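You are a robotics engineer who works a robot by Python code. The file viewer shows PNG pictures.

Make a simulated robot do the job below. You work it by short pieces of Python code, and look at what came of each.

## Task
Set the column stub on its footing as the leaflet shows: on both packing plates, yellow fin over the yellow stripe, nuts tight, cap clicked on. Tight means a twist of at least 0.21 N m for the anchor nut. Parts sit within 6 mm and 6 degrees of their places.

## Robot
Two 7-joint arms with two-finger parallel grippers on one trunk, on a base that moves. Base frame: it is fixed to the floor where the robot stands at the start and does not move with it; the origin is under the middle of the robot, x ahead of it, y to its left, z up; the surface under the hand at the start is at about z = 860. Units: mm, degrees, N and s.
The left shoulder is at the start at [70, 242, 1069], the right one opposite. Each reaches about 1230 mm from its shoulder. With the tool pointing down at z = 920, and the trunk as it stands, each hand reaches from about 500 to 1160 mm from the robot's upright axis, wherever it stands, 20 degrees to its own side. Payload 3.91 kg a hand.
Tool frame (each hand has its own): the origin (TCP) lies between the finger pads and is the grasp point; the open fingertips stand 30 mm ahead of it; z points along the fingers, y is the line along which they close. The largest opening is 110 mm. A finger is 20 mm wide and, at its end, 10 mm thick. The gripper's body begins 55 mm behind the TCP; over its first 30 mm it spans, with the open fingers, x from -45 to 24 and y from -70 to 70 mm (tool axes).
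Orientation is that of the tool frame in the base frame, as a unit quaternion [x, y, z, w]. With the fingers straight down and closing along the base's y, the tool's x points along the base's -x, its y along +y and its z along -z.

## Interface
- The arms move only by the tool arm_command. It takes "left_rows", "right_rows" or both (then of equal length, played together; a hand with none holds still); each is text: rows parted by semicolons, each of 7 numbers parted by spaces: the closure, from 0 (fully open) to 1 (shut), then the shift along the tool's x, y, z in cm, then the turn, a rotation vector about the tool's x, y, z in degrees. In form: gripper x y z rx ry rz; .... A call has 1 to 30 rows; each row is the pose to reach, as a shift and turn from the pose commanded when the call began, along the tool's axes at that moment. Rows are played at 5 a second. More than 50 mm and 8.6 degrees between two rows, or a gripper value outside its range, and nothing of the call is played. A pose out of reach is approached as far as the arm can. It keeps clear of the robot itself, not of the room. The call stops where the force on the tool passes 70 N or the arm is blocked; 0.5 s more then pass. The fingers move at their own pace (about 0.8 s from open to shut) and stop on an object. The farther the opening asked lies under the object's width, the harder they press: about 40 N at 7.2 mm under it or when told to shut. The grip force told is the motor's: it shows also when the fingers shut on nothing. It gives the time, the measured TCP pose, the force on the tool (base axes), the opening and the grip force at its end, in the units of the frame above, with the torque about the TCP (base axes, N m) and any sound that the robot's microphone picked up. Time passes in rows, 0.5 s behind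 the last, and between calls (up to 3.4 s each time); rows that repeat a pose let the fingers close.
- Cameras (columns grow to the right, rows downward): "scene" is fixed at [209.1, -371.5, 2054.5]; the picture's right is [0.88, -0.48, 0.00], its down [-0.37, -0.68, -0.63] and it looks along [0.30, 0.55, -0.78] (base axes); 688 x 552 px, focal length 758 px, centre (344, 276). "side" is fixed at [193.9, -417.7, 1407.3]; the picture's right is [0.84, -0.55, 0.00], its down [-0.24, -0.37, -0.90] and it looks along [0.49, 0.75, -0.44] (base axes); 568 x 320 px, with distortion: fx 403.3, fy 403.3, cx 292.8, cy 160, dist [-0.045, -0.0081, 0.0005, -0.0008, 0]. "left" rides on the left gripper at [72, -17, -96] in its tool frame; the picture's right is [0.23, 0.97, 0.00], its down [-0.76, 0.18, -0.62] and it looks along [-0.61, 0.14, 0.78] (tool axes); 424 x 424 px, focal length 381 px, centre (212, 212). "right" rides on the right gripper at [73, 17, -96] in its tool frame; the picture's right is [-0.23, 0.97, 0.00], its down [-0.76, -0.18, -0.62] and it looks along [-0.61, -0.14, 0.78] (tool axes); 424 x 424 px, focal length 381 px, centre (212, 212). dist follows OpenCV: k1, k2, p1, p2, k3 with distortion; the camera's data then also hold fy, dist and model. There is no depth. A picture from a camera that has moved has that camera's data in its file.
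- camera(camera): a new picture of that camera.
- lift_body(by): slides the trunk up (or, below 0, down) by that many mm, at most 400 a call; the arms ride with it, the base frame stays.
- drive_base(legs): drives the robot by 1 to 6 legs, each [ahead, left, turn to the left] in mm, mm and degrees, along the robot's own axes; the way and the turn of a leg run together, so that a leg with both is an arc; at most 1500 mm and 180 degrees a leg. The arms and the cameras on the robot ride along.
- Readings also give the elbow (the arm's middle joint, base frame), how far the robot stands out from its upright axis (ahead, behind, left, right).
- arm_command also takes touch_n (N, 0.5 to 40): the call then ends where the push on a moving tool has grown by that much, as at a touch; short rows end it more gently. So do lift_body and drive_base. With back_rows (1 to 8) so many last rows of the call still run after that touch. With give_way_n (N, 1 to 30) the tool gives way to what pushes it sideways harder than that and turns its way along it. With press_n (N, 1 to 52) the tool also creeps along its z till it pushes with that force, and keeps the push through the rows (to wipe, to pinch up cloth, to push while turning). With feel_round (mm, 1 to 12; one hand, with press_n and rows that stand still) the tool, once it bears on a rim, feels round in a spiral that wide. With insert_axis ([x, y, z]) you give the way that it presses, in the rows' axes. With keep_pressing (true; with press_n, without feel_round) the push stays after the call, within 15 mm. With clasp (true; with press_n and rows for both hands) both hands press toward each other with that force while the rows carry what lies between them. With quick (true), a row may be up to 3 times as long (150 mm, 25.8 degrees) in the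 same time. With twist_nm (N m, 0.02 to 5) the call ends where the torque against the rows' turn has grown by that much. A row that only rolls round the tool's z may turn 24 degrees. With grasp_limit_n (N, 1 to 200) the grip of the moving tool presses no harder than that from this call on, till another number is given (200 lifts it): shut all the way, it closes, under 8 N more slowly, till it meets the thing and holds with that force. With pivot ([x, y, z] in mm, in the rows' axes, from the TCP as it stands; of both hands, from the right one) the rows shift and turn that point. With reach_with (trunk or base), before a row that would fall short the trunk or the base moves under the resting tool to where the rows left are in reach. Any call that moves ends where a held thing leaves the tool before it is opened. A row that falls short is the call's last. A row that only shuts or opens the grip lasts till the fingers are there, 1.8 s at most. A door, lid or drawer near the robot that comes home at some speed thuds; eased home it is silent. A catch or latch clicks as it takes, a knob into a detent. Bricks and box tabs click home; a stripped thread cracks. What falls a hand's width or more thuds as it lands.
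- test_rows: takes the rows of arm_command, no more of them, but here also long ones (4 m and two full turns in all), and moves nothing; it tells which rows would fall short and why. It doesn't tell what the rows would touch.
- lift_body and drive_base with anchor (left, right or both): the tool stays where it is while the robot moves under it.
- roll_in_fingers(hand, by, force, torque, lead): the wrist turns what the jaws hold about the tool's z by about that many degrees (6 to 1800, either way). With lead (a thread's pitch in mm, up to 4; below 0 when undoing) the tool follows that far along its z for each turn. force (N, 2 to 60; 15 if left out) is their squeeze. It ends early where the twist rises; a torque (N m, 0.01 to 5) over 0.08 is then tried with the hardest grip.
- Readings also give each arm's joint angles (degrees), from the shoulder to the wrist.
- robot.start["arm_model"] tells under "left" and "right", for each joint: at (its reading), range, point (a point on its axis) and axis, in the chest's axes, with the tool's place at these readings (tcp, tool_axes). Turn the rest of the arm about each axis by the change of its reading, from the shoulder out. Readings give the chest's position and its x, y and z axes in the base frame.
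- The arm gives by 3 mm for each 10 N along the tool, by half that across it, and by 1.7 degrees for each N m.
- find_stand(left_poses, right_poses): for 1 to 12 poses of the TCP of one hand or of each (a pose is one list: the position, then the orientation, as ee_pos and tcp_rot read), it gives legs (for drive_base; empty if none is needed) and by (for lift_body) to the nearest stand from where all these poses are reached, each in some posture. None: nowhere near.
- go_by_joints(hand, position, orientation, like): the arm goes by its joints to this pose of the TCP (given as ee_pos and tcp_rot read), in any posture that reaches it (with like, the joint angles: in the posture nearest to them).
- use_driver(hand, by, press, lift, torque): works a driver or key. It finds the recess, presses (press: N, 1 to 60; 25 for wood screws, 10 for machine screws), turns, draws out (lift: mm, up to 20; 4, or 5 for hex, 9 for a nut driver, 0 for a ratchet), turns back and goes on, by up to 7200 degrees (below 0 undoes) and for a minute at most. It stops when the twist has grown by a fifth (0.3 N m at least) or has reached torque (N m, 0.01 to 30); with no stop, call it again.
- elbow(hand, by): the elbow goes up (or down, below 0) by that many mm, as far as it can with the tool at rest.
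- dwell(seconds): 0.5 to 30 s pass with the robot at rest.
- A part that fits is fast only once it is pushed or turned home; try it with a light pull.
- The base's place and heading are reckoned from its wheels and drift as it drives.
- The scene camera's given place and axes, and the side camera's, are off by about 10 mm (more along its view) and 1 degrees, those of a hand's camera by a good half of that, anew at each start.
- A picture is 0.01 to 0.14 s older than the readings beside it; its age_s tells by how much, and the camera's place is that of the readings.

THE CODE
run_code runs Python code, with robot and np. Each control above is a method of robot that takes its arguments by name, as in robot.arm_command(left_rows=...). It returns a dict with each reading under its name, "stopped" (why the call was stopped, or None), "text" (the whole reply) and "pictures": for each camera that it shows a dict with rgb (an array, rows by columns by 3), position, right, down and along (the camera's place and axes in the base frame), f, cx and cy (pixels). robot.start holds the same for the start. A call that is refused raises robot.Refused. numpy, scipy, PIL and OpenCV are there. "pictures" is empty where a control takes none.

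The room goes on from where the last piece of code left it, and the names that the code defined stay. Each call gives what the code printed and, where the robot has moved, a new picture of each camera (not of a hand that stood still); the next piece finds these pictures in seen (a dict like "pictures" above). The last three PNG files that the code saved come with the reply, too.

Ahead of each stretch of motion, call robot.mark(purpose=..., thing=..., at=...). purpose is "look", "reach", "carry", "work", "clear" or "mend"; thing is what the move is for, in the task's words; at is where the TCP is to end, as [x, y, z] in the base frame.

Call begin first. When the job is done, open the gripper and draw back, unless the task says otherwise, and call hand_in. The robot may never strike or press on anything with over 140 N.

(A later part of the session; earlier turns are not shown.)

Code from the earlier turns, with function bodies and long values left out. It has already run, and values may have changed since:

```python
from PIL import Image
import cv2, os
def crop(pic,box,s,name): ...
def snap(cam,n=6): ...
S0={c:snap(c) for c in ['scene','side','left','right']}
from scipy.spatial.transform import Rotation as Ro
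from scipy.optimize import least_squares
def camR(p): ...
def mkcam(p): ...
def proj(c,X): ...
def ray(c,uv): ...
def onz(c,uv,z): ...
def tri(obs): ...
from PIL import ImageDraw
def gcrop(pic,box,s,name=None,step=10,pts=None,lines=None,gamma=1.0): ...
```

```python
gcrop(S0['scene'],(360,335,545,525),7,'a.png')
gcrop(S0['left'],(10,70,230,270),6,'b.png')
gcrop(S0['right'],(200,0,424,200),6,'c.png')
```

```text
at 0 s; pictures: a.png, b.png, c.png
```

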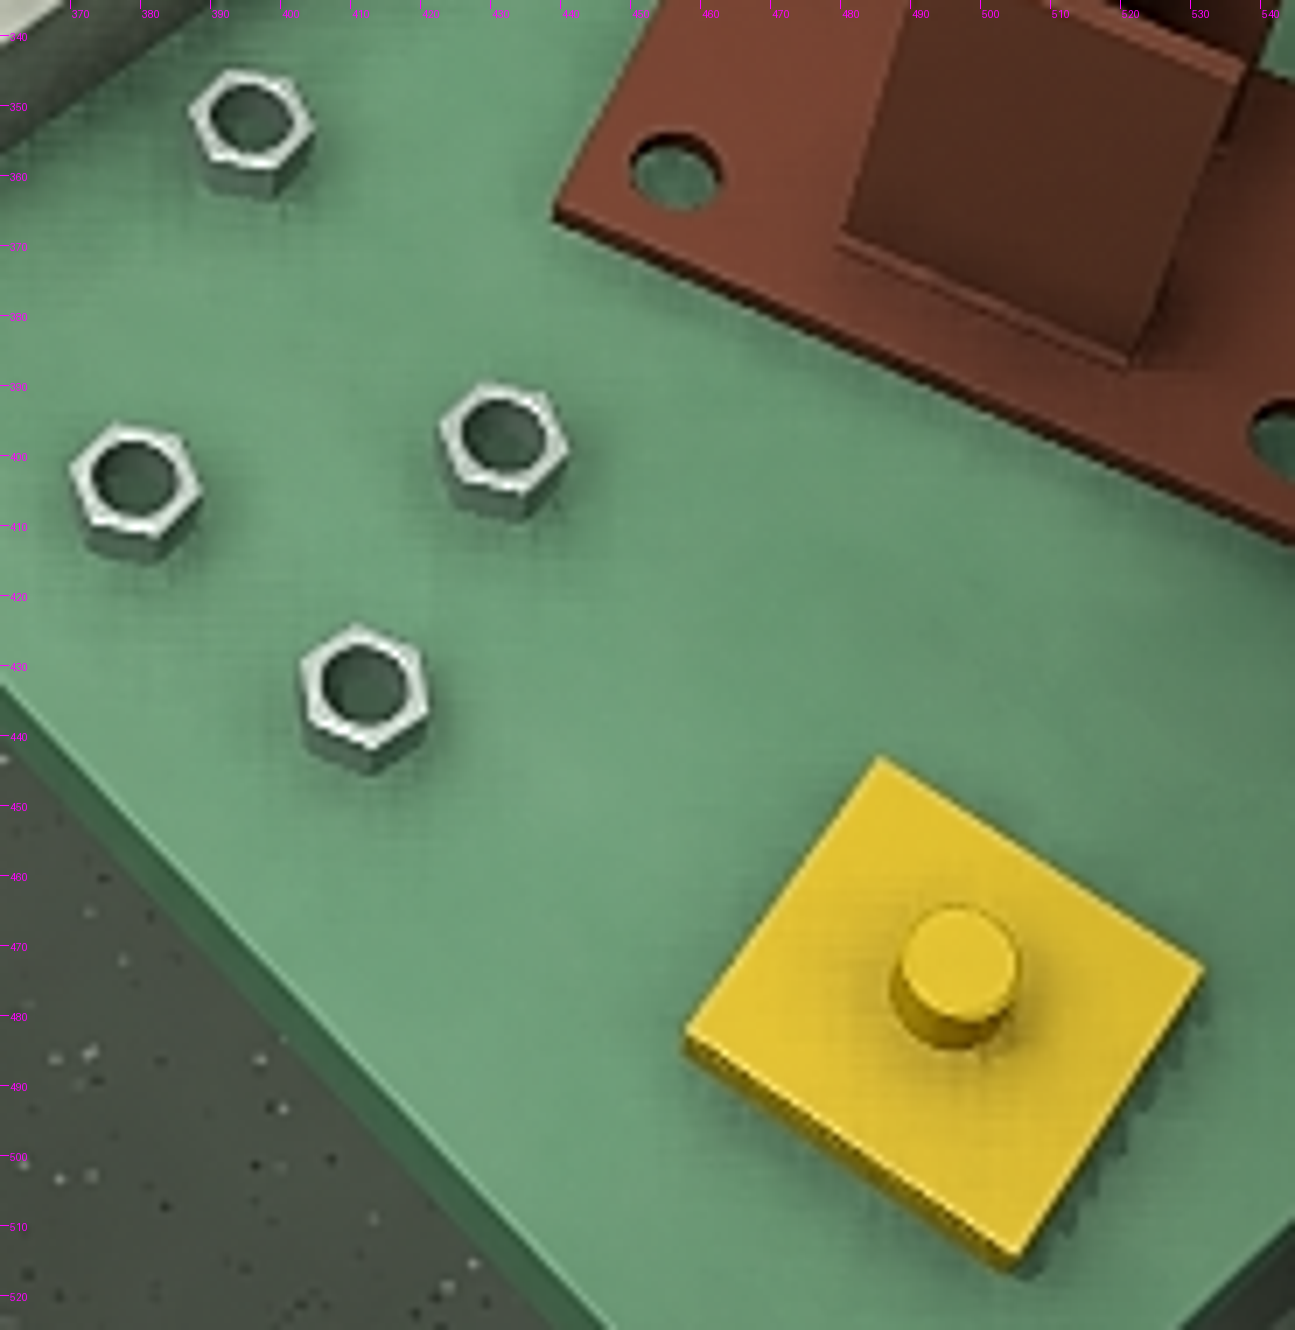

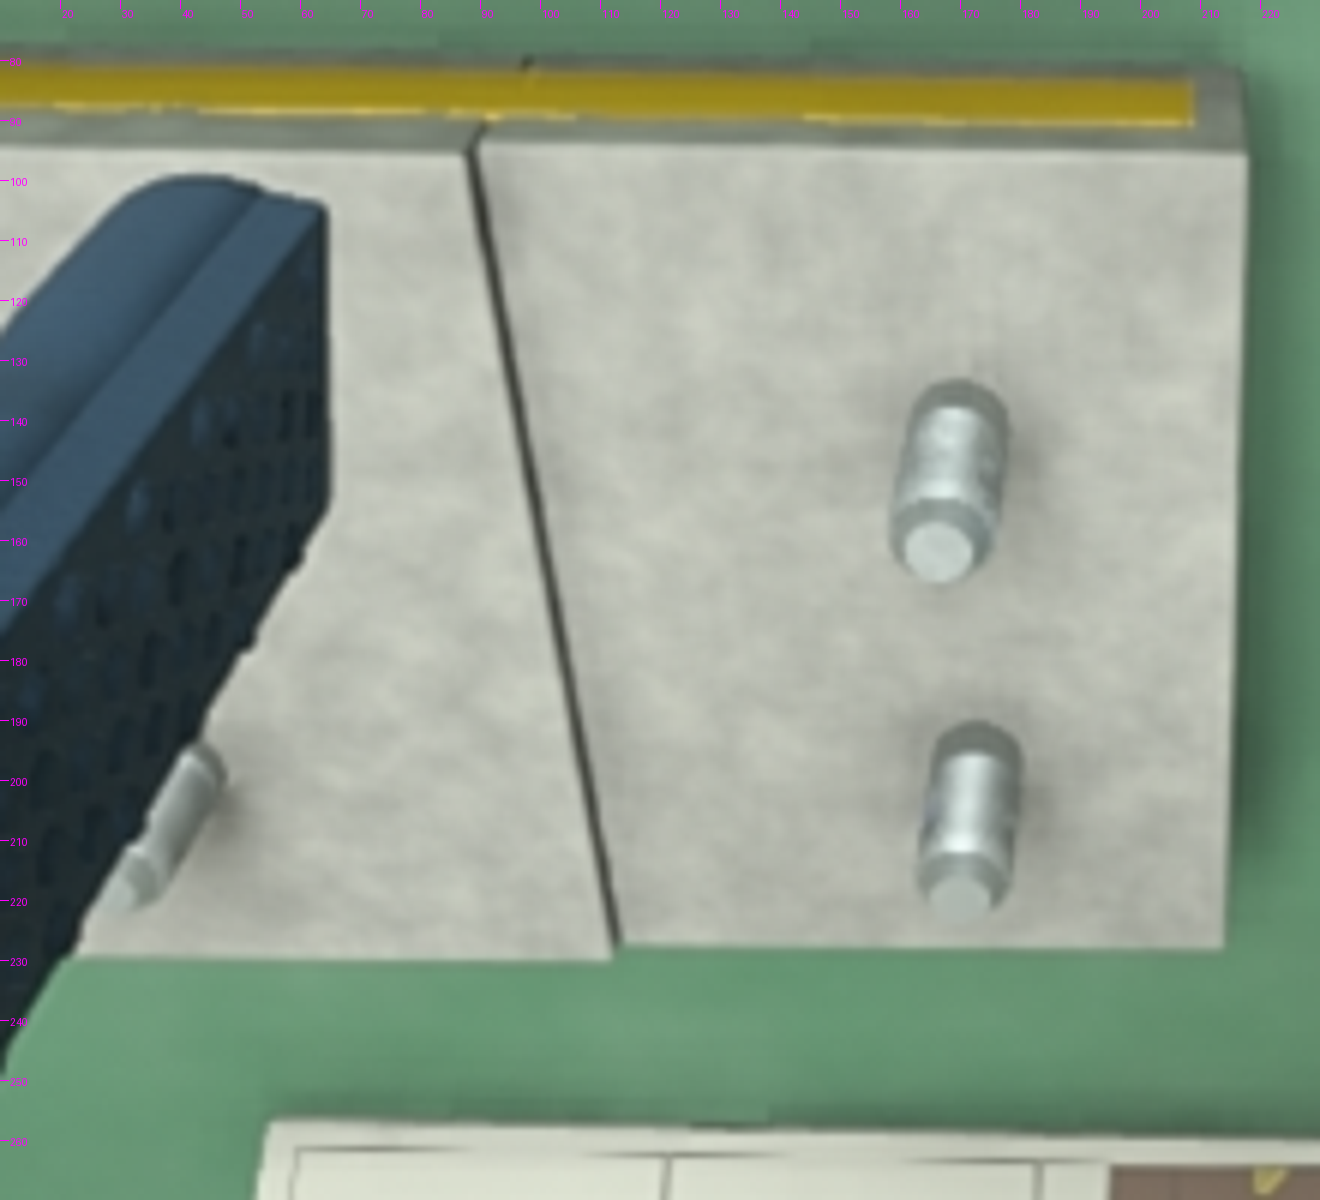

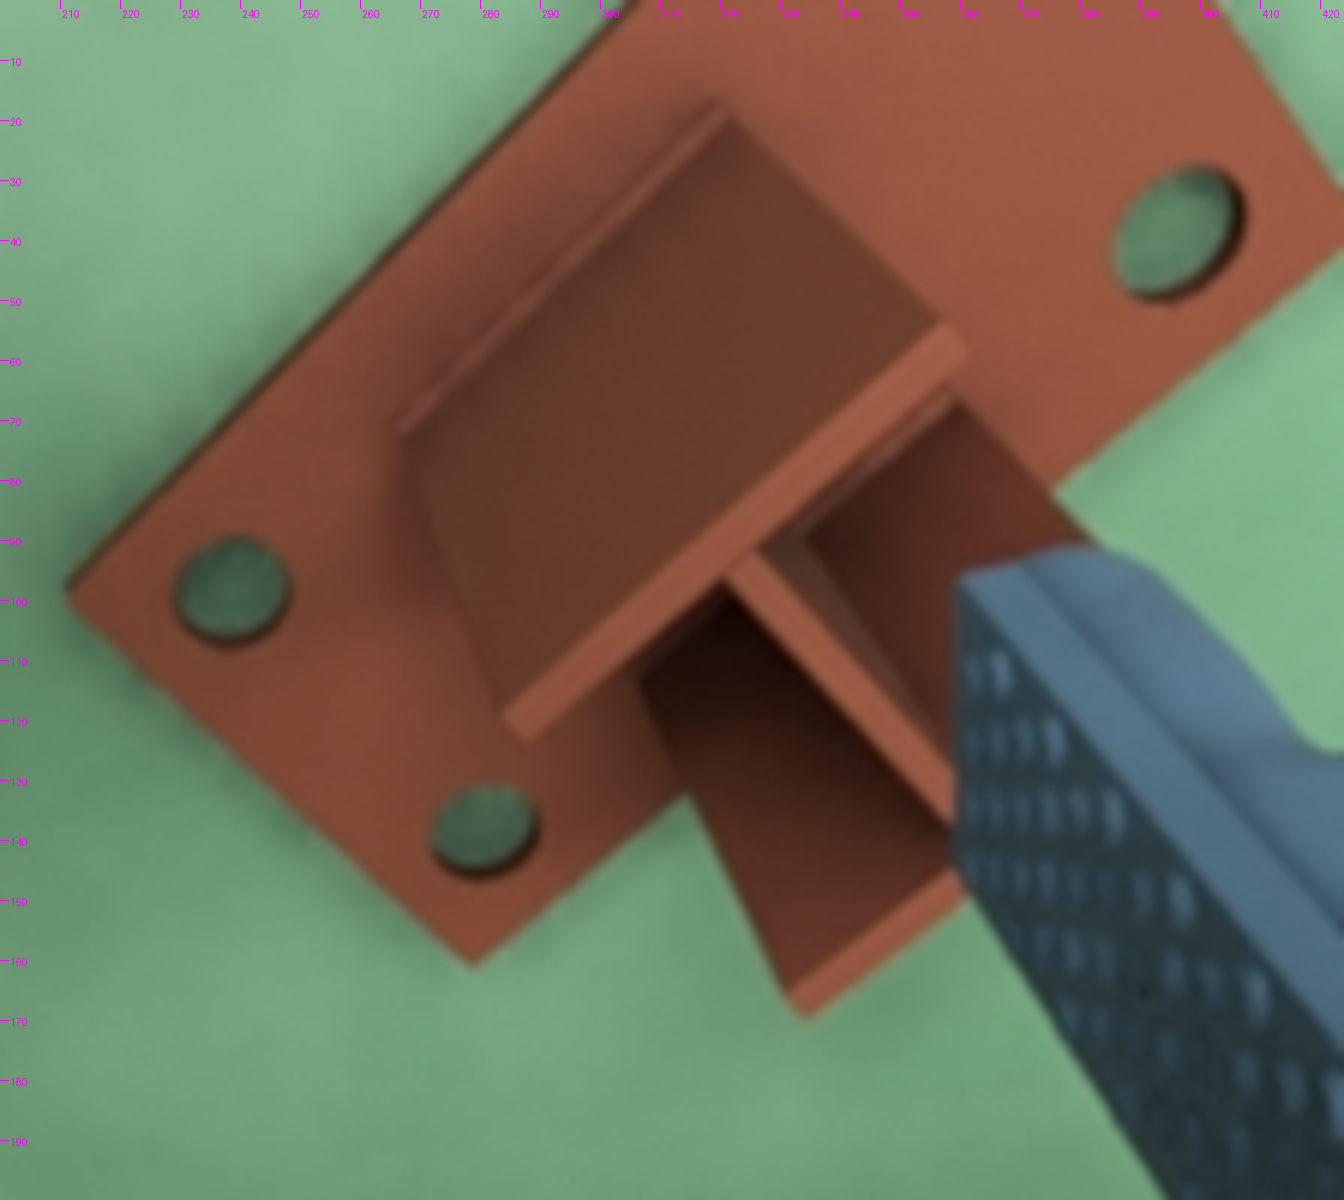

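```python
V={}   # view -> (camera name, nominal cam, pic)
OBS=[] # (view, point, uv, sigma)
def addview(n,cam,p): V[n]=(cam,mkcam(p),p)
for c in S0: addview(c+'0',c,S0[c])
def add(view,box,s,d,sig=0.4):
    global OBS
    for k,(x,y) in d.items():
        OBS=[o for o in OBS if not(o[0]==view and o[1]==k)]
        OBS.append((view,k,np.array([box[0]+x/s,box[1]+y/s]),sig))
add('scene0',(180,150),8,dict(bFL=(304,640),bBL=(700,407),bBR=(809,511),bFR=(410,750),bhF=(429,645),bhB=(681,502),
   kFL=(55,530),kBL=(462,310),kFR=(160,634),khF=(187,536),khB=(436,399),wFL=(775,206),wBL=(937,116),wBR=(1076,236),wFR=(897,335),tFR=(873,468),pFR=(446,792)))
add('scene0',(250,205),7,dict(fFL=(57,373),fBL=(574,61),fBR=(1235,628),fFR=(706,1001),fFRb=(702,1114),fMF=(367,670),fMB=(893,326),sLF=(323,277),sLB=(551,143),sRF=(732,662),sRB=(960,506)))
add('scene0',(425,285),8,dict(c1=(112,633),c2=(326,231),c4=(1033,1036),c4b=(1028,1058),h1=(252,596),h2=(382,345),h3=(1073,635),h4=(962,904),t1=(532,351),t2=(665,85),t3=(1014,226),t4=(893,497)))
add('scene0',(360,335),7,dict(n1=(252,117),n2=(504,435),n3=(135,477),n4=(365,684),q1=(685,1030),q2=(880,755),q3=(1204,968),q4=(1015,1257),qk=(960,962)))
add('left0',(260,50),6,dict(bFL=(455,197),bBL=(329,774),bBR=(119,772),bFR=(205,193),bhF=(306,318),bhB=(241,673),kFL=(890,57),kBL=(694,664),kFR=(638,53),khF=(728,185),khB=(617,561),wFR=(256,969),wFL=(504,988),wBR=(217,1157),wBL=(455,1159),tFR=(161,841),pFR=(164,192)))
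add('left0',(10,70),6,dict(fFL=(1248,154),fBL=(1224,949),fMF=(466,154),fMB=(612,961),sLF=(939,551),sLB=(960,898)))
add('side0',(150,115),7,dict(fFL=(413,324),fBR=(1264,375),fFR=(900,568),fFRb=(901,703),fMF=(637,434),sLF=(600,212),sLB=(754,145),sRF=(901,351),sRB=(1057,273),bhF=(301,285),bhB=(455,227),khF=(159,262),khB=(313,207),bFL=(223,291),bBR=(532,227),bFR=(284,323),kFL=(82,267),wFL=(515,137),wBL=(609,104),wBR=(688,138),wFR=(589,176)),0.5)
add('side0',(285,135),7,dict(c1=(432,521),c2=(526,345),c3=(1130,458),c4=(1099,660),c4b=(1096,680),h1=(519,497),h2=(574,386),h3=(1050,479),h4=(1026,601),t1=(685,183),t2=(729,87),t3=(967,120),t4=(936,223),n1=(195,482),n2=(420,632),n3=(133,676),n4=(337,778),q1=(650,971),q2=(763,793),q3=(1067,899),q4=(972,1098),qk=(872,872)),0.5)
add('right0',(200,0),6,dict(c4=(66,597),c3=(473,969),h4=(233,591),h3=(485,831),h2=(1179,234),t1=(945,319),t4=(502,716),t3=(806,1021)),0.5)
add('right0',(60,0),3.5,dict(q3=(233,93),TBR=(617,965)),0.6)
add('side0',(0,0),1,dict(TBR=(533,195.5)),1.0)
add('scene0',(160,130),4.5,dict(lfL=(738,157)),0.7)
add('left0',(0,0),3,dict(lfL=(929,787),lfR=(165,771)),0.7)
add('side0',(150,115),7,dict(lfL=(729,112)),0.7)
add('scene0',(310,30),5,dict(lfR=(719,1238)),0.7)
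add('side0',(285,135),7,dict(lfR=(441,243)),0.7)
ZG=[['bFL','bBL','bBR','bFR','bhF','bhB'],['kFL','kBL','kFR','khF','khB'],['wFL','wBL','wBR','wFR'],['fFL','fBL'],['fBR','fFR','fMF','fMB'],['sLF','sLB','sRF','sRB'],['c1','c2','c3','c4','h1','h2','h3','h4'],['t1','t2','t3','t4'],['n1','n2','n3','n4'],['q1','q2','q3','q4'],['fFRb','c4b','TBR'],['tFR','pFR'],['lfL','lfR']]
PRI={'fFRb':(np.array([0,0,860.]),np.array([1e6,1e6,3.]))}
CAMS=['scene','side','left','right']
COR={c:np.zeros(6) for c in CAMS}; PT={}; VC={}
def corr(c0,x):
    c=dict(c0); c['C']=c0['C']+c0['R']@x[:3]; c['R']=c0['R']@Ro.from_rotvec(np.radians(x[3:6])).as_matrix(); return c
def cam(view):
    c=corr(V[view][1],COR[V[view][0]])
    return corr(c,VC[view]) if view in VC else c
EXTRA=[]
def BA(verbose=True,vs=(0.3,0.05)):
    names=sorted({o[1] for o in OBS})
    for n in names:
        if n not in PT:
            ob=[(cam(o[0]),o[2]) for o in OBS if o[1]==n]
            PT[n]=tri(ob) if len(ob)>1 else onz(ob[0][0],ob[0][1],880)
    hv=[v for v in V if V[v][0] in('left','right') and any(o[0]==v for o in OBS)]
    idx={n:i for i,n in enumerate(names)}
    byv={v:([idx[o[1]] for o in OBS if o[0]==v],np.array([o[2] for o in OBS if o[0]==v]),np.array([o[3] for o in OBS if o[0]==v])) for v in V if any(o[0]==v for o in OBS)}
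    x0=np.concatenate([COR[c] for c in CAMS]+[np.zeros(6*len(hv))]+[PT[n] for n in names])
    def un(x):
        return {c:x[6*i:6*i+6] for i,c in enumerate(CAMS)},{v:x[24+6*i:30+6*i] for i,v in enumerate(hv)},x[24+6*len(hv):].reshape(-1,3)
    def res(x):
        co,vc,X=un(x); r=[]
        for v,(ii,uv,sg) in byv.items():
            c=corr(V[v][1],co[V[v][0]])
            if v in vc: c=corr(c,vc[v])
            r.append(((proj(c,X[ii])-uv)/sg[:,None]).ravel())
        for c in CAMS:
            s=np.array([7,7,12,.7,.7,.7]) if c in('scene','side') else np.array([3.5,3.5,5,.4,.4,.4])
            r.append(co[c]/s)
        for v in vc: r.append(vc[v]/np.array([vs[0]]*3+[vs[1]]*3))
        for g in ZG:
            z=np.array([X[idx[n],2] for n in g if n in idx])
            if len(z): r.append((z-z.mean())/0.15)
        for n,(m,s) in PRI.items():
            if n in idx: r.append((X[idx[n]]-m)/s)
        for f in EXTRA: r.append(f(co,{n:X[i] for n,i in idx.items()}))
        return np.concatenate(r)
    s=least_squares(res,x0,loss='soft_l1',f_scale=2.)
    co,vc,X=un(s.x)
    COR.update(co); VC.clear(); VC.update(vc)
    for n in names: PT[n]=X[idx[n]]
    global SD
    cov=np.linalg.inv(s.jac.T@s.jac); sd=np.sqrt(np.diag(cov)); sco,_,sX=un(sd); SD={n:sX[idx[n]] for n in names}
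    if verbose:
        print('cost',s.cost,'n',len(s.fun)-len(s.x))
        for c in CAMS: print(c,COR[c],sco[c])
        for v in vc: print(v,vc[v])
        for o in OBS:
            e=proj(cam(o[0]),PT[o[1]])-o[2]
            if np.linalg.norm(e)>2.2*o[3]: print('  out',o[0],o[1],e)
BA()
for n in sorted(PT): print(n,PT[n],SD[n])
```

```text
cost 21.484853875091332 n 160
scene [ 3.56 -8.22  0.81 -0.09  0.5  -0.77] [4.71 4.48 6.88 0.21 0.22 0.23]
side [-5.3  -2.81 -0.77 -0.62 -0.07  0.73] [3.85 3.48 5.22 0.19 0.22 0.2 ]
left [-1.78 -2.72  1.9   0.52  0.23  0.43] [3.12 2.91 3.36 0.27 0.29 0.23]
right [ 0.38  1.72 -3.21  0.03  0.36  0.17] [2.86 2.86 2.89 0.26 0.3  0.25]
left0 [-0.01 -0.02  0.01  0.01  0.    0.01]
right0 [ 0.    0.01 -0.01  0.    0.01  0.  ]
TBR [1200.25  -14.75  858.77] [6.72 4.49 2.68]
bBL [633.82 714.23 881.2 ] [4.15 4.65 3.51]
bBR [643.57 667.37 881.19] [4.06 4.4  3.51]
bFL [506.18 686.73 881.18] [3.9  4.37 3.51]
bFR [516.05 639.8  881.17] [3.81 4.13 3.51]
bhB [613.78 685.18 881.2 ] [4.03 4.46 3.51]
bhF [534.82 668.46 881.21] [3.88 4.29 3.51]
c1 [742.34 199.91 867.42] [3.7  3.35 3.05]
c2 [850.73 272.19 867.42] [4.17 3.63 3.05]
c3 [973.92  88.4  867.42] [4.83 3.71 3.05]
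c4 [865.5   16.73 867.42] [4.21 3.52 3.05]
c4b [866.05  16.03 858.78] [4.22 3.65 2.68]
fBL [727.54 595.34 907.2 ] [4.12 4.13 3.28]
fBR [786.07 320.81 912.15] [3.95 3.49 3.06]
fFL [541.25 556.14 907.19] [3.63 3.75 3.27]
fFR [600.59 281.83 912.15] [3.37 3.17 3.06]
fFRb [600.04 281.32 858.78] [3.4  3.46 2.67]
fMB [757.75 457.15 912.17] [3.99 3.76 3.06]
fMF [570.76 418.19 912.12] [3.45 3.44 3.05]
h1 [776.65 193.35 867.42] [3.83 3.39 3.05]
h2 [843.99 237.68 867.42] [4.09 3.57 3.05]
h3 [939.1   95.35 867.42] [4.56 3.6  3.05]
h4 [872.13  50.8  867.42] [4.22 3.49 3.05]
kBL [592.51 784.47 875.42] [4.26 5.16 3.91]
kFL [465.13 757.53 875.43] [4.07 4.89 3.91]
kFR [475.16 711.11 875.42] [3.97 4.57 3.91]
khB [572.89 756.14 875.43] [4.16 4.94 3.91]
khF [494.   739.75 875.43] [4.03 4.77 3.91]
lfL [803.33 778.93 861.46] [5.05 5.8  3.7 ]
lfR [884.02 362.11 861.46] [4.58 4.   3.69]
n1 [683.4  257.26 873.85] [3.62 3.38 3.14]
n2 [690.87 144.78 873.85] [3.61 3.25 3.14]
n3 [601.83 178.18 873.84] [3.38 3.2  3.14]
n4 [623.03 101.99 873.85] [3.43 3.19 3.14]
pFR [523.72 638.17 860.41] [3.87 4.21 3.79]
q1 [643.84  -8.96 870.84] [3.51 3.36 3.04]
q2 [725.47  27.7  870.84] [3.75 3.39 3.04]
q3 [761.96 -54.42 870.84] [3.9  3.52 3.04]
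q4 [680.03 -90.64 870.84] [3.69 3.54 3.04]
qk [701.41 -32.55 894.62] [3.82 3.51 3.66]
sLB [685.5  530.13 956.32] [3.74 3.72 2.97]
sLF [606.65 513.77 956.31] [3.54 3.57 2.97]
sRB [720.91 363.12 956.32] [3.66 3.32 2.97]
sRF [641.93 345.54 956.31] [3.44 3.18 2.97]
t1 [802.29 155.2  998.88] [3.58 3.09 2.8 ]
t2 [869.27 199.85 998.88] [3.97 3.33 2.8 ]
t3 [913.83 133.21 998.89] [4.12 3.3  2.8 ]
t4 [847.14  89.26 998.88] [3.78 3.16 2.8 ]
tFR [672.7  691.46 860.41] [4.28 4.67 3.79]
wBL [744.08 796.6  872.93] [4.7  5.4  3.72]
wBR [757.01 735.2  872.93] [4.59 5.01 3.72]
wFL [687.9  784.44 872.93] [4.47 5.23 3.72]
wFR [695.96 722.42 872.93] [4.35 4.83 3.72]
at 0 s; pictures: none, as the robot has not moved
```

```python
ST=robot.start
def pose(r,h): return np.array(r[h+'_ee_pos'],float),Ro.from_quat(r[h+'_tcp_rot']).as_matrix()
def tips(r,h,w=None):
    p,R=pose(r,h); w=w or r[h+'_gripper_width']
    return [p+R@np.array([x,y*w/2,30]) for y in(-1,1) for x in (10,-10)]
ims=[]
for h in('left','right'):
    uv=proj(cam(h+'0'),np.array(tips(ST,h))); print(h,uv, proj(V[h+'0'][1],np.array(tips(ST,h))))
    p,R=pose(ST,h); c=V[h+'0'][1]; print(R.T@(c['C']-p)); print((R.T@c['R']).round(4).tolist())
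    for k in (0,2):
        m=uv[k:k+2].mean(0).astype(int)
        ims.append(gcrop(S0[h],(m[0]-45,m[1]-45,m[0]+45,m[1]+45),7,pts=uv,gamma=0.6))
def mont(ims,name,cols=2):
    w=max(i.width for i in ims);h=max(i.height for i in ims); rows=(len(ims)+cols-1)//cols
    M=Image.new('RGB',(w*cols,h*rows))
    for i,im in enumerate(ims): M.paste(im,((i%cols)*w,(i//cols)*h))
    M.save(name)
mont(ims,'a.png')
T=np.array(tips(ST,'left')+tips(ST,'right'))
u=proj(cam('side0'),T); v=proj(cam('scene0'),T); print(u,v)
mont([gcrop(S0['side'],(130,20,210,90),8,pts=u),gcrop(S0['side'],(380,40,460,110),8,pts=u),gcrop(S0['scene'],(170,135,250,205),8,pts=v),gcrop(S0['scene'],(495,280,575,360),8,pts=v)],'b.png')
```

```text
left [[ 61.58 114.1 ]
 [ 62.3  163.85]
 [359.21 173.97]
 [337.21 214.17]] [[ 60.72 102.94]
 [ 61.48 152.68]
 [354.84 164.94]
 [333.1  205.09]]
[ 72.73 -16.15 -96.17]
[[0.2263, -0.7624, -0.6062], [0.9741, 0.1767, 0.1413], [-0.0006, -0.6225, 0.7827]]
right [[ 70.44 164.83]
 [ 91.7  204.25]
 [357.87 103.39]
 [357.52 151.89]] [[ 71.26 167.76]
 [ 92.9  207.7 ]
 [365.76 105.74]
 [364.83 155.26]]
[ 73.7   15.51 -95.43]
[[-0.2271, -0.762, -0.6064], [0.9739, -0.1777, -0.1414], [0.0001, -0.6227, 0.7825]]
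[[173.55  70.74]
 [182.19  69.4 ]
 [158.9   61.96]
 [166.93  60.8 ]
 [441.49 100.57]
 [449.07  98.47]
 [393.21  85.44]
 [400.67  83.75]] [[216.2  197.09]
 [227.82 192.94]
 [190.86 155.54]
 [202.05 151.79]
 [555.73 350.98]
 [567.36 345.22]
 [507.61 294.03]
 [518.87 288.91]]
at 0 s; pictures: a.png, b.png
```

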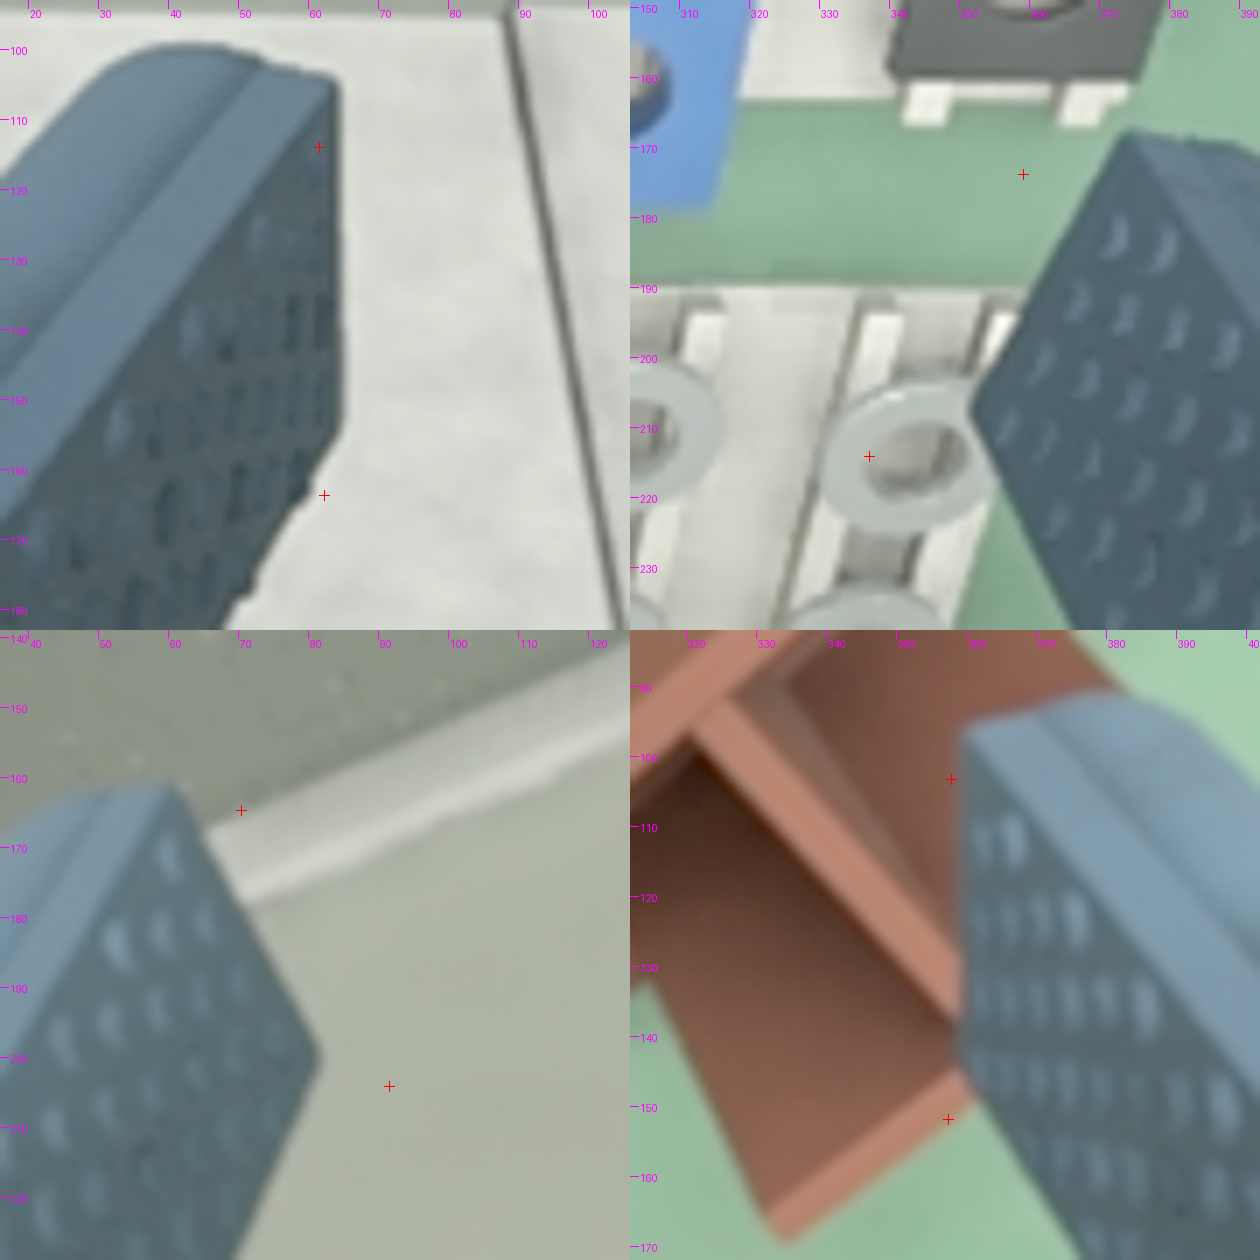

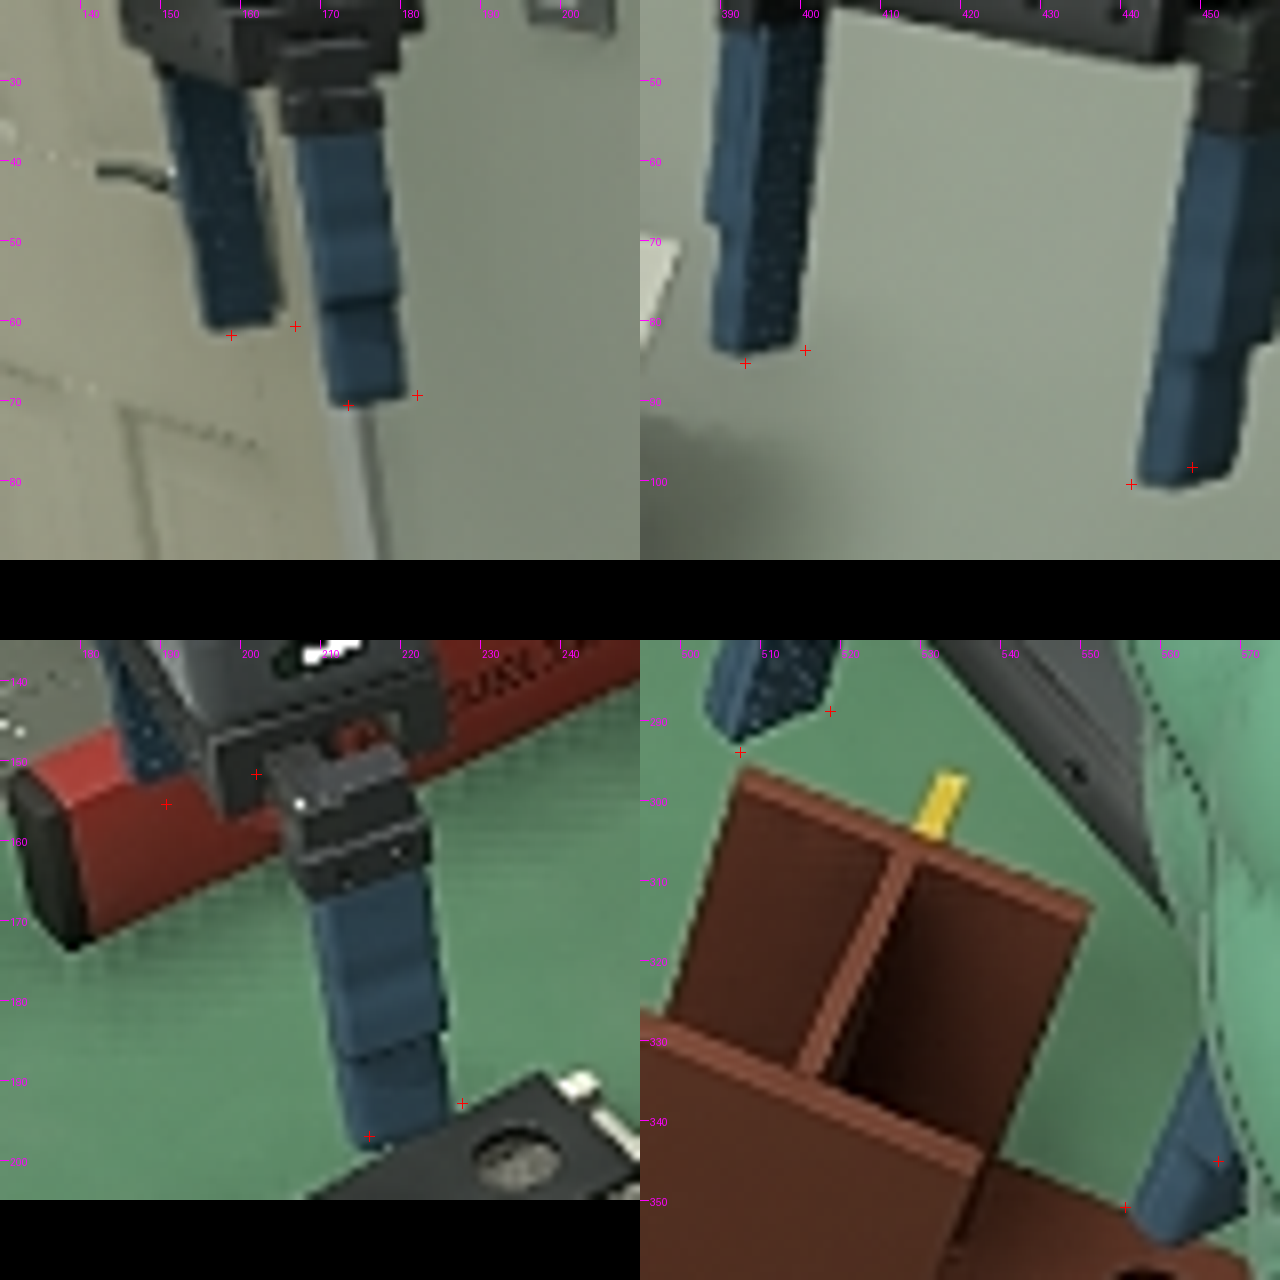

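```python
TL=tips(ST,'left');TR=tips(ST,'right')
FO=[('left0',TL[0],(64.1,104.4),1.2),('left0',TL[1],(65,154.7),1.2),('left0',TL[2],(373.6,167.7),1.2),('left0',TL[3],(351.4,207.6),1.2),
('right0',TR[0],(60.7,160.9),1.2),('right0',TR[1],(82,200),1.2),('right0',TR[2],(359.3,96),1.2),('right0',TR[3],(358.6,143.1),1.2),
('side0',TL[2],(155.9,61.3),.7),('side0',TL[3],(164.4,60.5),.7),('side0',TR[2],(393.4,84.4),.7),('side0',TR[3],(399.8,83),.7),('side0',TR[0],(442.1,100.5),.7),
('scene0',TR[2],(506.9,293),.7),('scene0',TR[3],(518.1,288.1),.7),('scene0',TL[2],(187.5,153.4),.7)]
def fx(co,X): return np.concatenate([(proj(corr(V[v][1],co[V[v][0]]),P_)-np.array(uv))/s for v,P_,uv,s in FO])
EXTRA[:]=[fx]
BA(); print(fx(COR,PT).reshape(-1,2))
for n in sorted(PT): print(n,PT[n],SD[n])
D=lambda a,b:np.linalg.norm(PT[a]-PT[b])
A=lambda a,b:np.degrees(np.arctan2(*(PT[b]-PT[a])[1::-1]))
for a,b in [('sLF','sLB'),('sRF','sRB'),('sRF','sLF'),('sRB','sLB'),('fFR','fFL'),('fFL','fBL'),('bhF','bhB'),('bFL','bBL'),('bFR','bFL'),('khF','khB'),('kFL','kBL'),('h1','h2'),('h4','h3'),('h4','h1'),('c1','c2'),('c4','c1'),('t1','t2'),('t4','t1'),('q1','q2'),('q4','q1'),('q4','q3'),('q3','q2')]: print(a,b,round(D(a,b),1),round(A(a,b),2))
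```

```text
cost 35.651307317372456 n 192
scene [ 5.01 -4.48 12.11  0.06  0.62 -0.79] [3.56 3.6  2.19 0.17 0.16 0.1 ]
side [-3.46 -3.03  7.61 -0.64  0.03  0.74] [2.42 2.44 1.91 0.16 0.15 0.11]
left [-4.96 -0.93  7.66  0.45  0.2   0.47] [0.67 0.56 0.54 0.19 0.22 0.13]
right [2.18 3.37 2.23 0.17 0.35 0.19] [0.7  0.58 0.57 0.19 0.22 0.15]
left0 [-0.03 -0.05  0.    0.01  0.    0.01]
right0 [-0.01 -0.09 -0.07  0.01  0.   -0.  ]
[[ 0.33 -0.89]
 [ 0.05  1.18]
 [ 0.46 -0.89]
 [-1.05  1.1 ]
 [-0.12 -0.96]
 [ 1.09  0.83]
 [-0.42 -0.84]
 [-0.16  2.51]
 [ 0.44 -0.27]
 [-0.09 -0.79]
 [-1.15  0.38]
 [ 0.47 -0.04]
 [-0.92 -0.84]
 [-0.14  0.84]
 [ 0.1   0.47]
 [-0.42  0.97]]
TBR [1198.98  -13.44  858.72] [3.71 2.14 1.83]
bBL [638.54 710.98 880.77] [1.44 1.98 1.62]
bBR [648.18 664.4  880.76] [1.39 1.8  1.62]
bFL [511.62 683.66 880.74] [1.09 1.68 1.62]
bFR [521.39 637.03 880.74] [1.06 1.53 1.62]
bhB [618.59 682.11 880.77] [1.32 1.82 1.62]
bhF [540.08 665.5  880.77] [1.12 1.65 1.62]
c1 [745.51 199.81 867.46] [1.36 1.36 1.59]
c2 [853.38 271.64 867.46] [1.67 1.59 1.59]
c3 [975.08  88.94 867.46] [2.07 1.52 1.59]
c4 [867.64  17.93 867.47] [1.51 1.24 1.59]
c4b [868.33  17.27 858.73] [1.78 1.47 1.83]
fBL [731.48 592.74 906.71] [1.49 1.64 1.44]
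fBR [789.15 319.98 911.7 ] [1.4  1.5  1.24]
fFL [546.27 553.85 906.7 ] [0.97 1.25 1.43]
fFR [604.75 281.18 911.7 ] [1.06 1.25 1.24]
fFRb [604.32 280.73 858.73] [1.26 1.59 1.83]
fMB [761.28 455.38 911.72] [1.4  1.49 1.24]
fMF [575.41 416.81 911.67] [0.94 1.19 1.23]
h1 [779.6  193.31 867.47] [1.43 1.38 1.59]
h2 [846.48 237.24 867.47] [1.49 1.54 1.59]
h3 [940.74  95.91 867.47] [1.79 1.4  1.59]
h4 [874.24  51.74 867.47] [1.54 1.25 1.59]
kBL [597.63 780.93 874.87] [1.52 2.45 2.11]
kFL [470.94 754.13 874.87] [1.16 2.17 2.1 ]
kFR [480.87 707.98 874.87] [1.12 1.92 2.11]
khB [578.08 752.75 874.87] [1.41 2.27 2.1 ]
khF [499.62 736.46 874.87] [1.19 2.1  2.1 ]
lfL [807.   775.11 861.52] [2.35 3.09 2.17]
lfR [886.64 360.92 861.52] [2.03 1.92 2.17]
n1 [686.9  256.6  874.08] [1.4  1.51 1.74]
n2 [694.16 144.95 874.08] [1.39 1.34 1.74]
n3 [605.77 178.09 874.07] [1.23 1.33 1.74]
n4 [626.73 102.48 874.08] [1.27 1.23 1.74]
pFR [529.03 635.4  860.14] [1.17 1.66 2.12]
q1 [647.38  -7.5  870.81] [1.28 1.13 1.57]
q2 [728.53  28.85 870.81] [1.4  1.22 1.57]
q3 [764.83 -52.64 870.8 ] [1.33 1.14 1.56]
q4 [683.22 -88.6  870.81] [1.36 1.16 1.57]
qk [704.26 -31.12 894.82] [1.76 1.42 2.66]
sLB [689.48 527.9  955.59] [1.12 1.28 1.13]
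sLF [611.09 511.68 955.58] [0.93 1.13 1.13]
sRB [724.3  361.89 955.59] [1.16 1.34 1.14]
sRF [645.78 344.37 955.58] [1.03 1.24 1.14]
t1 [805.18 155.28 998.  ] [1.01 0.96 1.34]
t2 [871.36 199.61 998.  ] [1.45 1.28 1.34]
t3 [915.67 133.38 998.01] [1.44 1.09 1.34]
t4 [849.55  89.84 998.  ] [1.14 0.89 1.33]
tFR [677.2  688.36 860.14] [1.68 2.1  2.12]
wBL [748.21 792.8  872.72] [1.9  2.65 1.98]
wBR [760.99 731.75 872.72] [1.85 2.36 1.98]
wFL [692.33 780.69 872.72] [1.68 2.5  1.98]
wFR [700.26 719.04 872.72] [1.63 2.21 1.98]
sLF sLB 80.0 11.69
sRF sRB 80.5 12.58
sRF sLF 170.9 101.71
sRB sLB 169.6 101.85
fFR fFL 278.9 102.1
fFL fBL 189.2 11.86
bhF bhB 80.2 11.94
bFL bBL 129.8 12.15
bFR bFL 47.6 101.83
khF khB 80.1 11.73
kFL kBL 129.5 11.94
h1 h2 80.0 33.3
h4 h3 79.8 33.6
h4 h1 170.3 123.76
c1 c2 129.6 33.66
c4 c1 219.1 123.88
t1 t2 79.7 33.82
t4 t1 79.1 124.13
q1 q2 88.9 24.13
q4 q1 88.7 113.84
q4 q3 89.2 23.78
q3 q2 89.2 114.01
at 0 s; pictures: none, as the robot has not moved
```

```python
R0=np.diag([-1.,1,-1])
Rz=lambda a:Ro.from_euler('z',a,degrees=True).as_matrix()
Ry=lambda a:Ro.from_euler('y',a,degrees=True).as_matrix()
def ori(psi,tilt=0): return Rz(psi)@R0@Ry(tilt)
def yawof(R): return np.degrees(np.arctan2(-R[0,1],R[1,1]))
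LAST={k:v for k,v in ST.items() if k!='pictures'}
GR={'left':110.,'right':110.}
def show(r,h):
    p,R=pose(r,h)
    print('t',r['time_s'],'stop',r['stopped'],'| p',p,'yaw %.2f'%yawof(R),'z',R[:,2].round(3).tolist(),'w',r[h+'_gripper_width'],'gf',r[h+'_finger_force'],'F',r[h+'_force'],'T',r[h+'_wrist_torque'],'q',r[h+'_joint angles'])
    ex={k:v for k,v in r.items() if k not in ST}
    if ex: print('   ',ex)
def upd(r):
    LAST.update({k:v for k,v in r.items() if k!='pictures'}); return r
def rows_from(base,seq):
    p0,Rb=base; out=[]
    for p,R,w in seq:
        d=Rb.T@(np.asarray(p)-p0)/10; rv=np.degrees(Ro.from_matrix(Rb.T@R).as_rotvec())
        out.append('%.4f %.3f %.3f %.3f %.3f %.3f %.3f'%(np.clip(1-w/110,0,1),*d,*rv))
    return '; '.join(out)
def curve(pts,rad=50):
    pts=[np.asarray(p,float) for p in pts]; out=[pts[0]]
    for i in range(1,len(pts)-1):
        a,b,c=pts[i-1:i+2]; la=np.linalg.norm(b-a); lc=np.linalg.norm(c-b); r=rad[i-1] if hasattr(rad,'__len__') else rad
        ra=min(r,la*(1 if i==1 else .5)); rc=min(r,lc*(1 if i==len(pts)-2 else .5))
        s=b+(a-b)/la*ra; e=b+(c-b)/lc*rc
        for t in np.linspace(0,1,20): out.append((1-t)**2*s+2*t*(1-t)*b+t*t*e)
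    out.append(pts[-1]); out=np.array(out)
    L=np.r_[0,np.cumsum(np.linalg.norm(np.diff(out,axis=0),axis=1)+1e-9)]
    s=np.linspace(0,L[-1],400)
    return np.stack([np.interp(s,L,out[:,k]) for k in range(3)],1)
def plan(base,pts,R1,w0,w1=None,rad=50,rs=(0,1),ws=(0,.8),v=42,wv=7.8,Rf=None,ease=2.5):
    p0,Ra=base; w1=w0 if w1 is None else w1
    C=curve([p0]+list(pts),rad); s=np.linspace(0,1,len(C))
    fr=lambda s,ab:np.clip((s-ab[0])/(ab[1]-ab[0]),0,1)
    if Rf is None:
        rv=Ro.from_matrix(Ra.T@R1).as_rotvec(); Rf=lambda f:Ra@Ro.from_rotvec(rv*f).as_matrix()
    Rs=[Rf(f) for f in fr(s,rs)]
    da=np.array([np.degrees(Ro.from_matrix(Rs[i].T@Rs[i+1]).magnitude()) for i in range(len(s)-1)])
    c=np.r_[0,np.cumsum(np.maximum(np.linalg.norm(np.diff(C,axis=0),axis=1)/v,da/wv)+1e-9)]
    n=max(2,int(np.ceil(c[-1]+min(ease,c[-1]+.5))))
    t=(np.arange(n)+.5); vel=np.minimum(1,np.minimum(t,n-t)/ease); cc=np.cumsum(vel)/vel.sum()*c[-1]
    si=np.interp(cc,c,s)
    return [(np.array([np.interp(x,s,C[:,k]) for k in range(3)]),Rf(fr(x,rs)),w0+(w1-w0)*fr(x,ws)) for x in si]
def play(h,seq,base=None,quiet=False,**kw):
    base=base or pose(LAST,h); r=None
    k=int(np.ceil(len(seq)/30)); m=int(np.ceil(len(seq)/k))
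    for i in range(0,len(seq),m):
        ch=seq[i:i+m]
        r=upd(robot.arm_command(**{h+'_rows':rows_from(base,ch)},**kw)); GR[h]=ch[-1][2]
        base=(np.asarray(ch[-1][0],float),ch[-1][1])
        if r['stopped']: break
    if not quiet or r['stopped']: show(r,h)
    return r
def test(h,seq,base=None):
    base=base or pose(LAST,h)
    if len(seq)>30: seq=[seq[int(i)] for i in np.linspace(0,len(seq)-1,30)]
    print(robot.test_rows(**{h+'_rows':rows_from(base,seq)})['text'])
def FK(h,q,r=None,allp=False):
    r=r or LAST; m=ST['arm_model'][h]; R=np.eye(3); t=np.zeros(3); ps=[]
    for i in range(7):
        a=np.array(m['axis'][i]); pt=np.array(m['point'][i]); ps.append(R@pt+t)
        Ri=Ro.from_rotvec(a/np.linalg.norm(a)*np.radians(q[i]-m['at'][i])).as_matrix()
        t=t+R@(pt-Ri@pt); R=R@Ri
    Cx=np.array(r['chest axes']).T; c=np.array(r['chest position'])
    out=(c+Cx@(R@np.array(m['tcp'])+t),Cx@R@np.array(m['tool_axes']).T)
    return out+([c+Cx@p for p in ps],) if allp else out
print(FK('left',ST['left_joint angles']),FK('right',ST['right_joint angles']))
bc=(PT['bhF']+PT['bhB'])/2; kc=(PT['khF']+PT['khB'])/2; sL=(PT['sLF']+PT['sLB'])/2; sR=(PT['sRF']+PT['sRB'])/2
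at=lambda p,z:np.array([p[0],p[1],z],float)
test('left',[(p,ori(12),60) for p in [at(bc,970),at(bc,902),at(bc,1010),at(sL,1010),at(sL,938),at(sL,1010),at(kc,1010),at(kc,900),at(kc,1010),at(sR,1010),at(sR,940),at(sR,1100),at(PT['wBL'],1100),at(PT['wBL'],900)]])
sc=(PT['h1']+PT['h2']+PT['h3']+PT['h4'])/4; fc=(sL+sR)/2
test('right',[(at(sc,1080),ori(33.7),60),(at(sc,990),ori(33.7),60),(at(sc,1120),ori(0),60),(at((sc+fc)/2,1120),ori(-80),60),(at(fc,1120),ori(-168),60),(at(fc,1050),ori(-168),60)])
test('right',[(at(sc,1150),ori(-70),60),(at(sc,1080),ori(-146.3),60),(at(sc,990),ori(-146.3),60),(at(sc,1120),ori(-140),60),(at((sc+fc)/2,1120),ori(-80),60),(at(fc,1120),ori(12),60),(at(fc,1050),ori(12),60)])
mont([gcrop(S0['side'],(360,0,490,110),5),gcrop(S0['scene'],(120,70,250,205),5),gcrop(S0['scene'],(475,200,605,360),4)],'a.png')
print(bc,kc,sL,sR,sc,fc)
```

```text
(array([ 455.87,  525.87, 1227.43]), array([[-1.  ,  0.  ,  0.01],
       [ 0.  ,  1.  ,  0.  ],
       [-0.01,  0.  , -1.  ]])) (array([ 748.73,   38.23, 1233.9 ]), array([[-1.  , -0.  ,  0.01],
       [-0.  ,  1.  ,  0.  ],
       [-0.01,  0.  , -1.  ]]))
every row is in reach
every row is in reach
every row is in reach
[579.33 673.8  880.77] [538.85 744.6  874.87] [650.28 519.79 955.59] [685.04 353.13 955.58] [860.27 144.55 867.47] [667.66 436.46 955.58]
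at 0 s; pictures: scene, side, a.png
```

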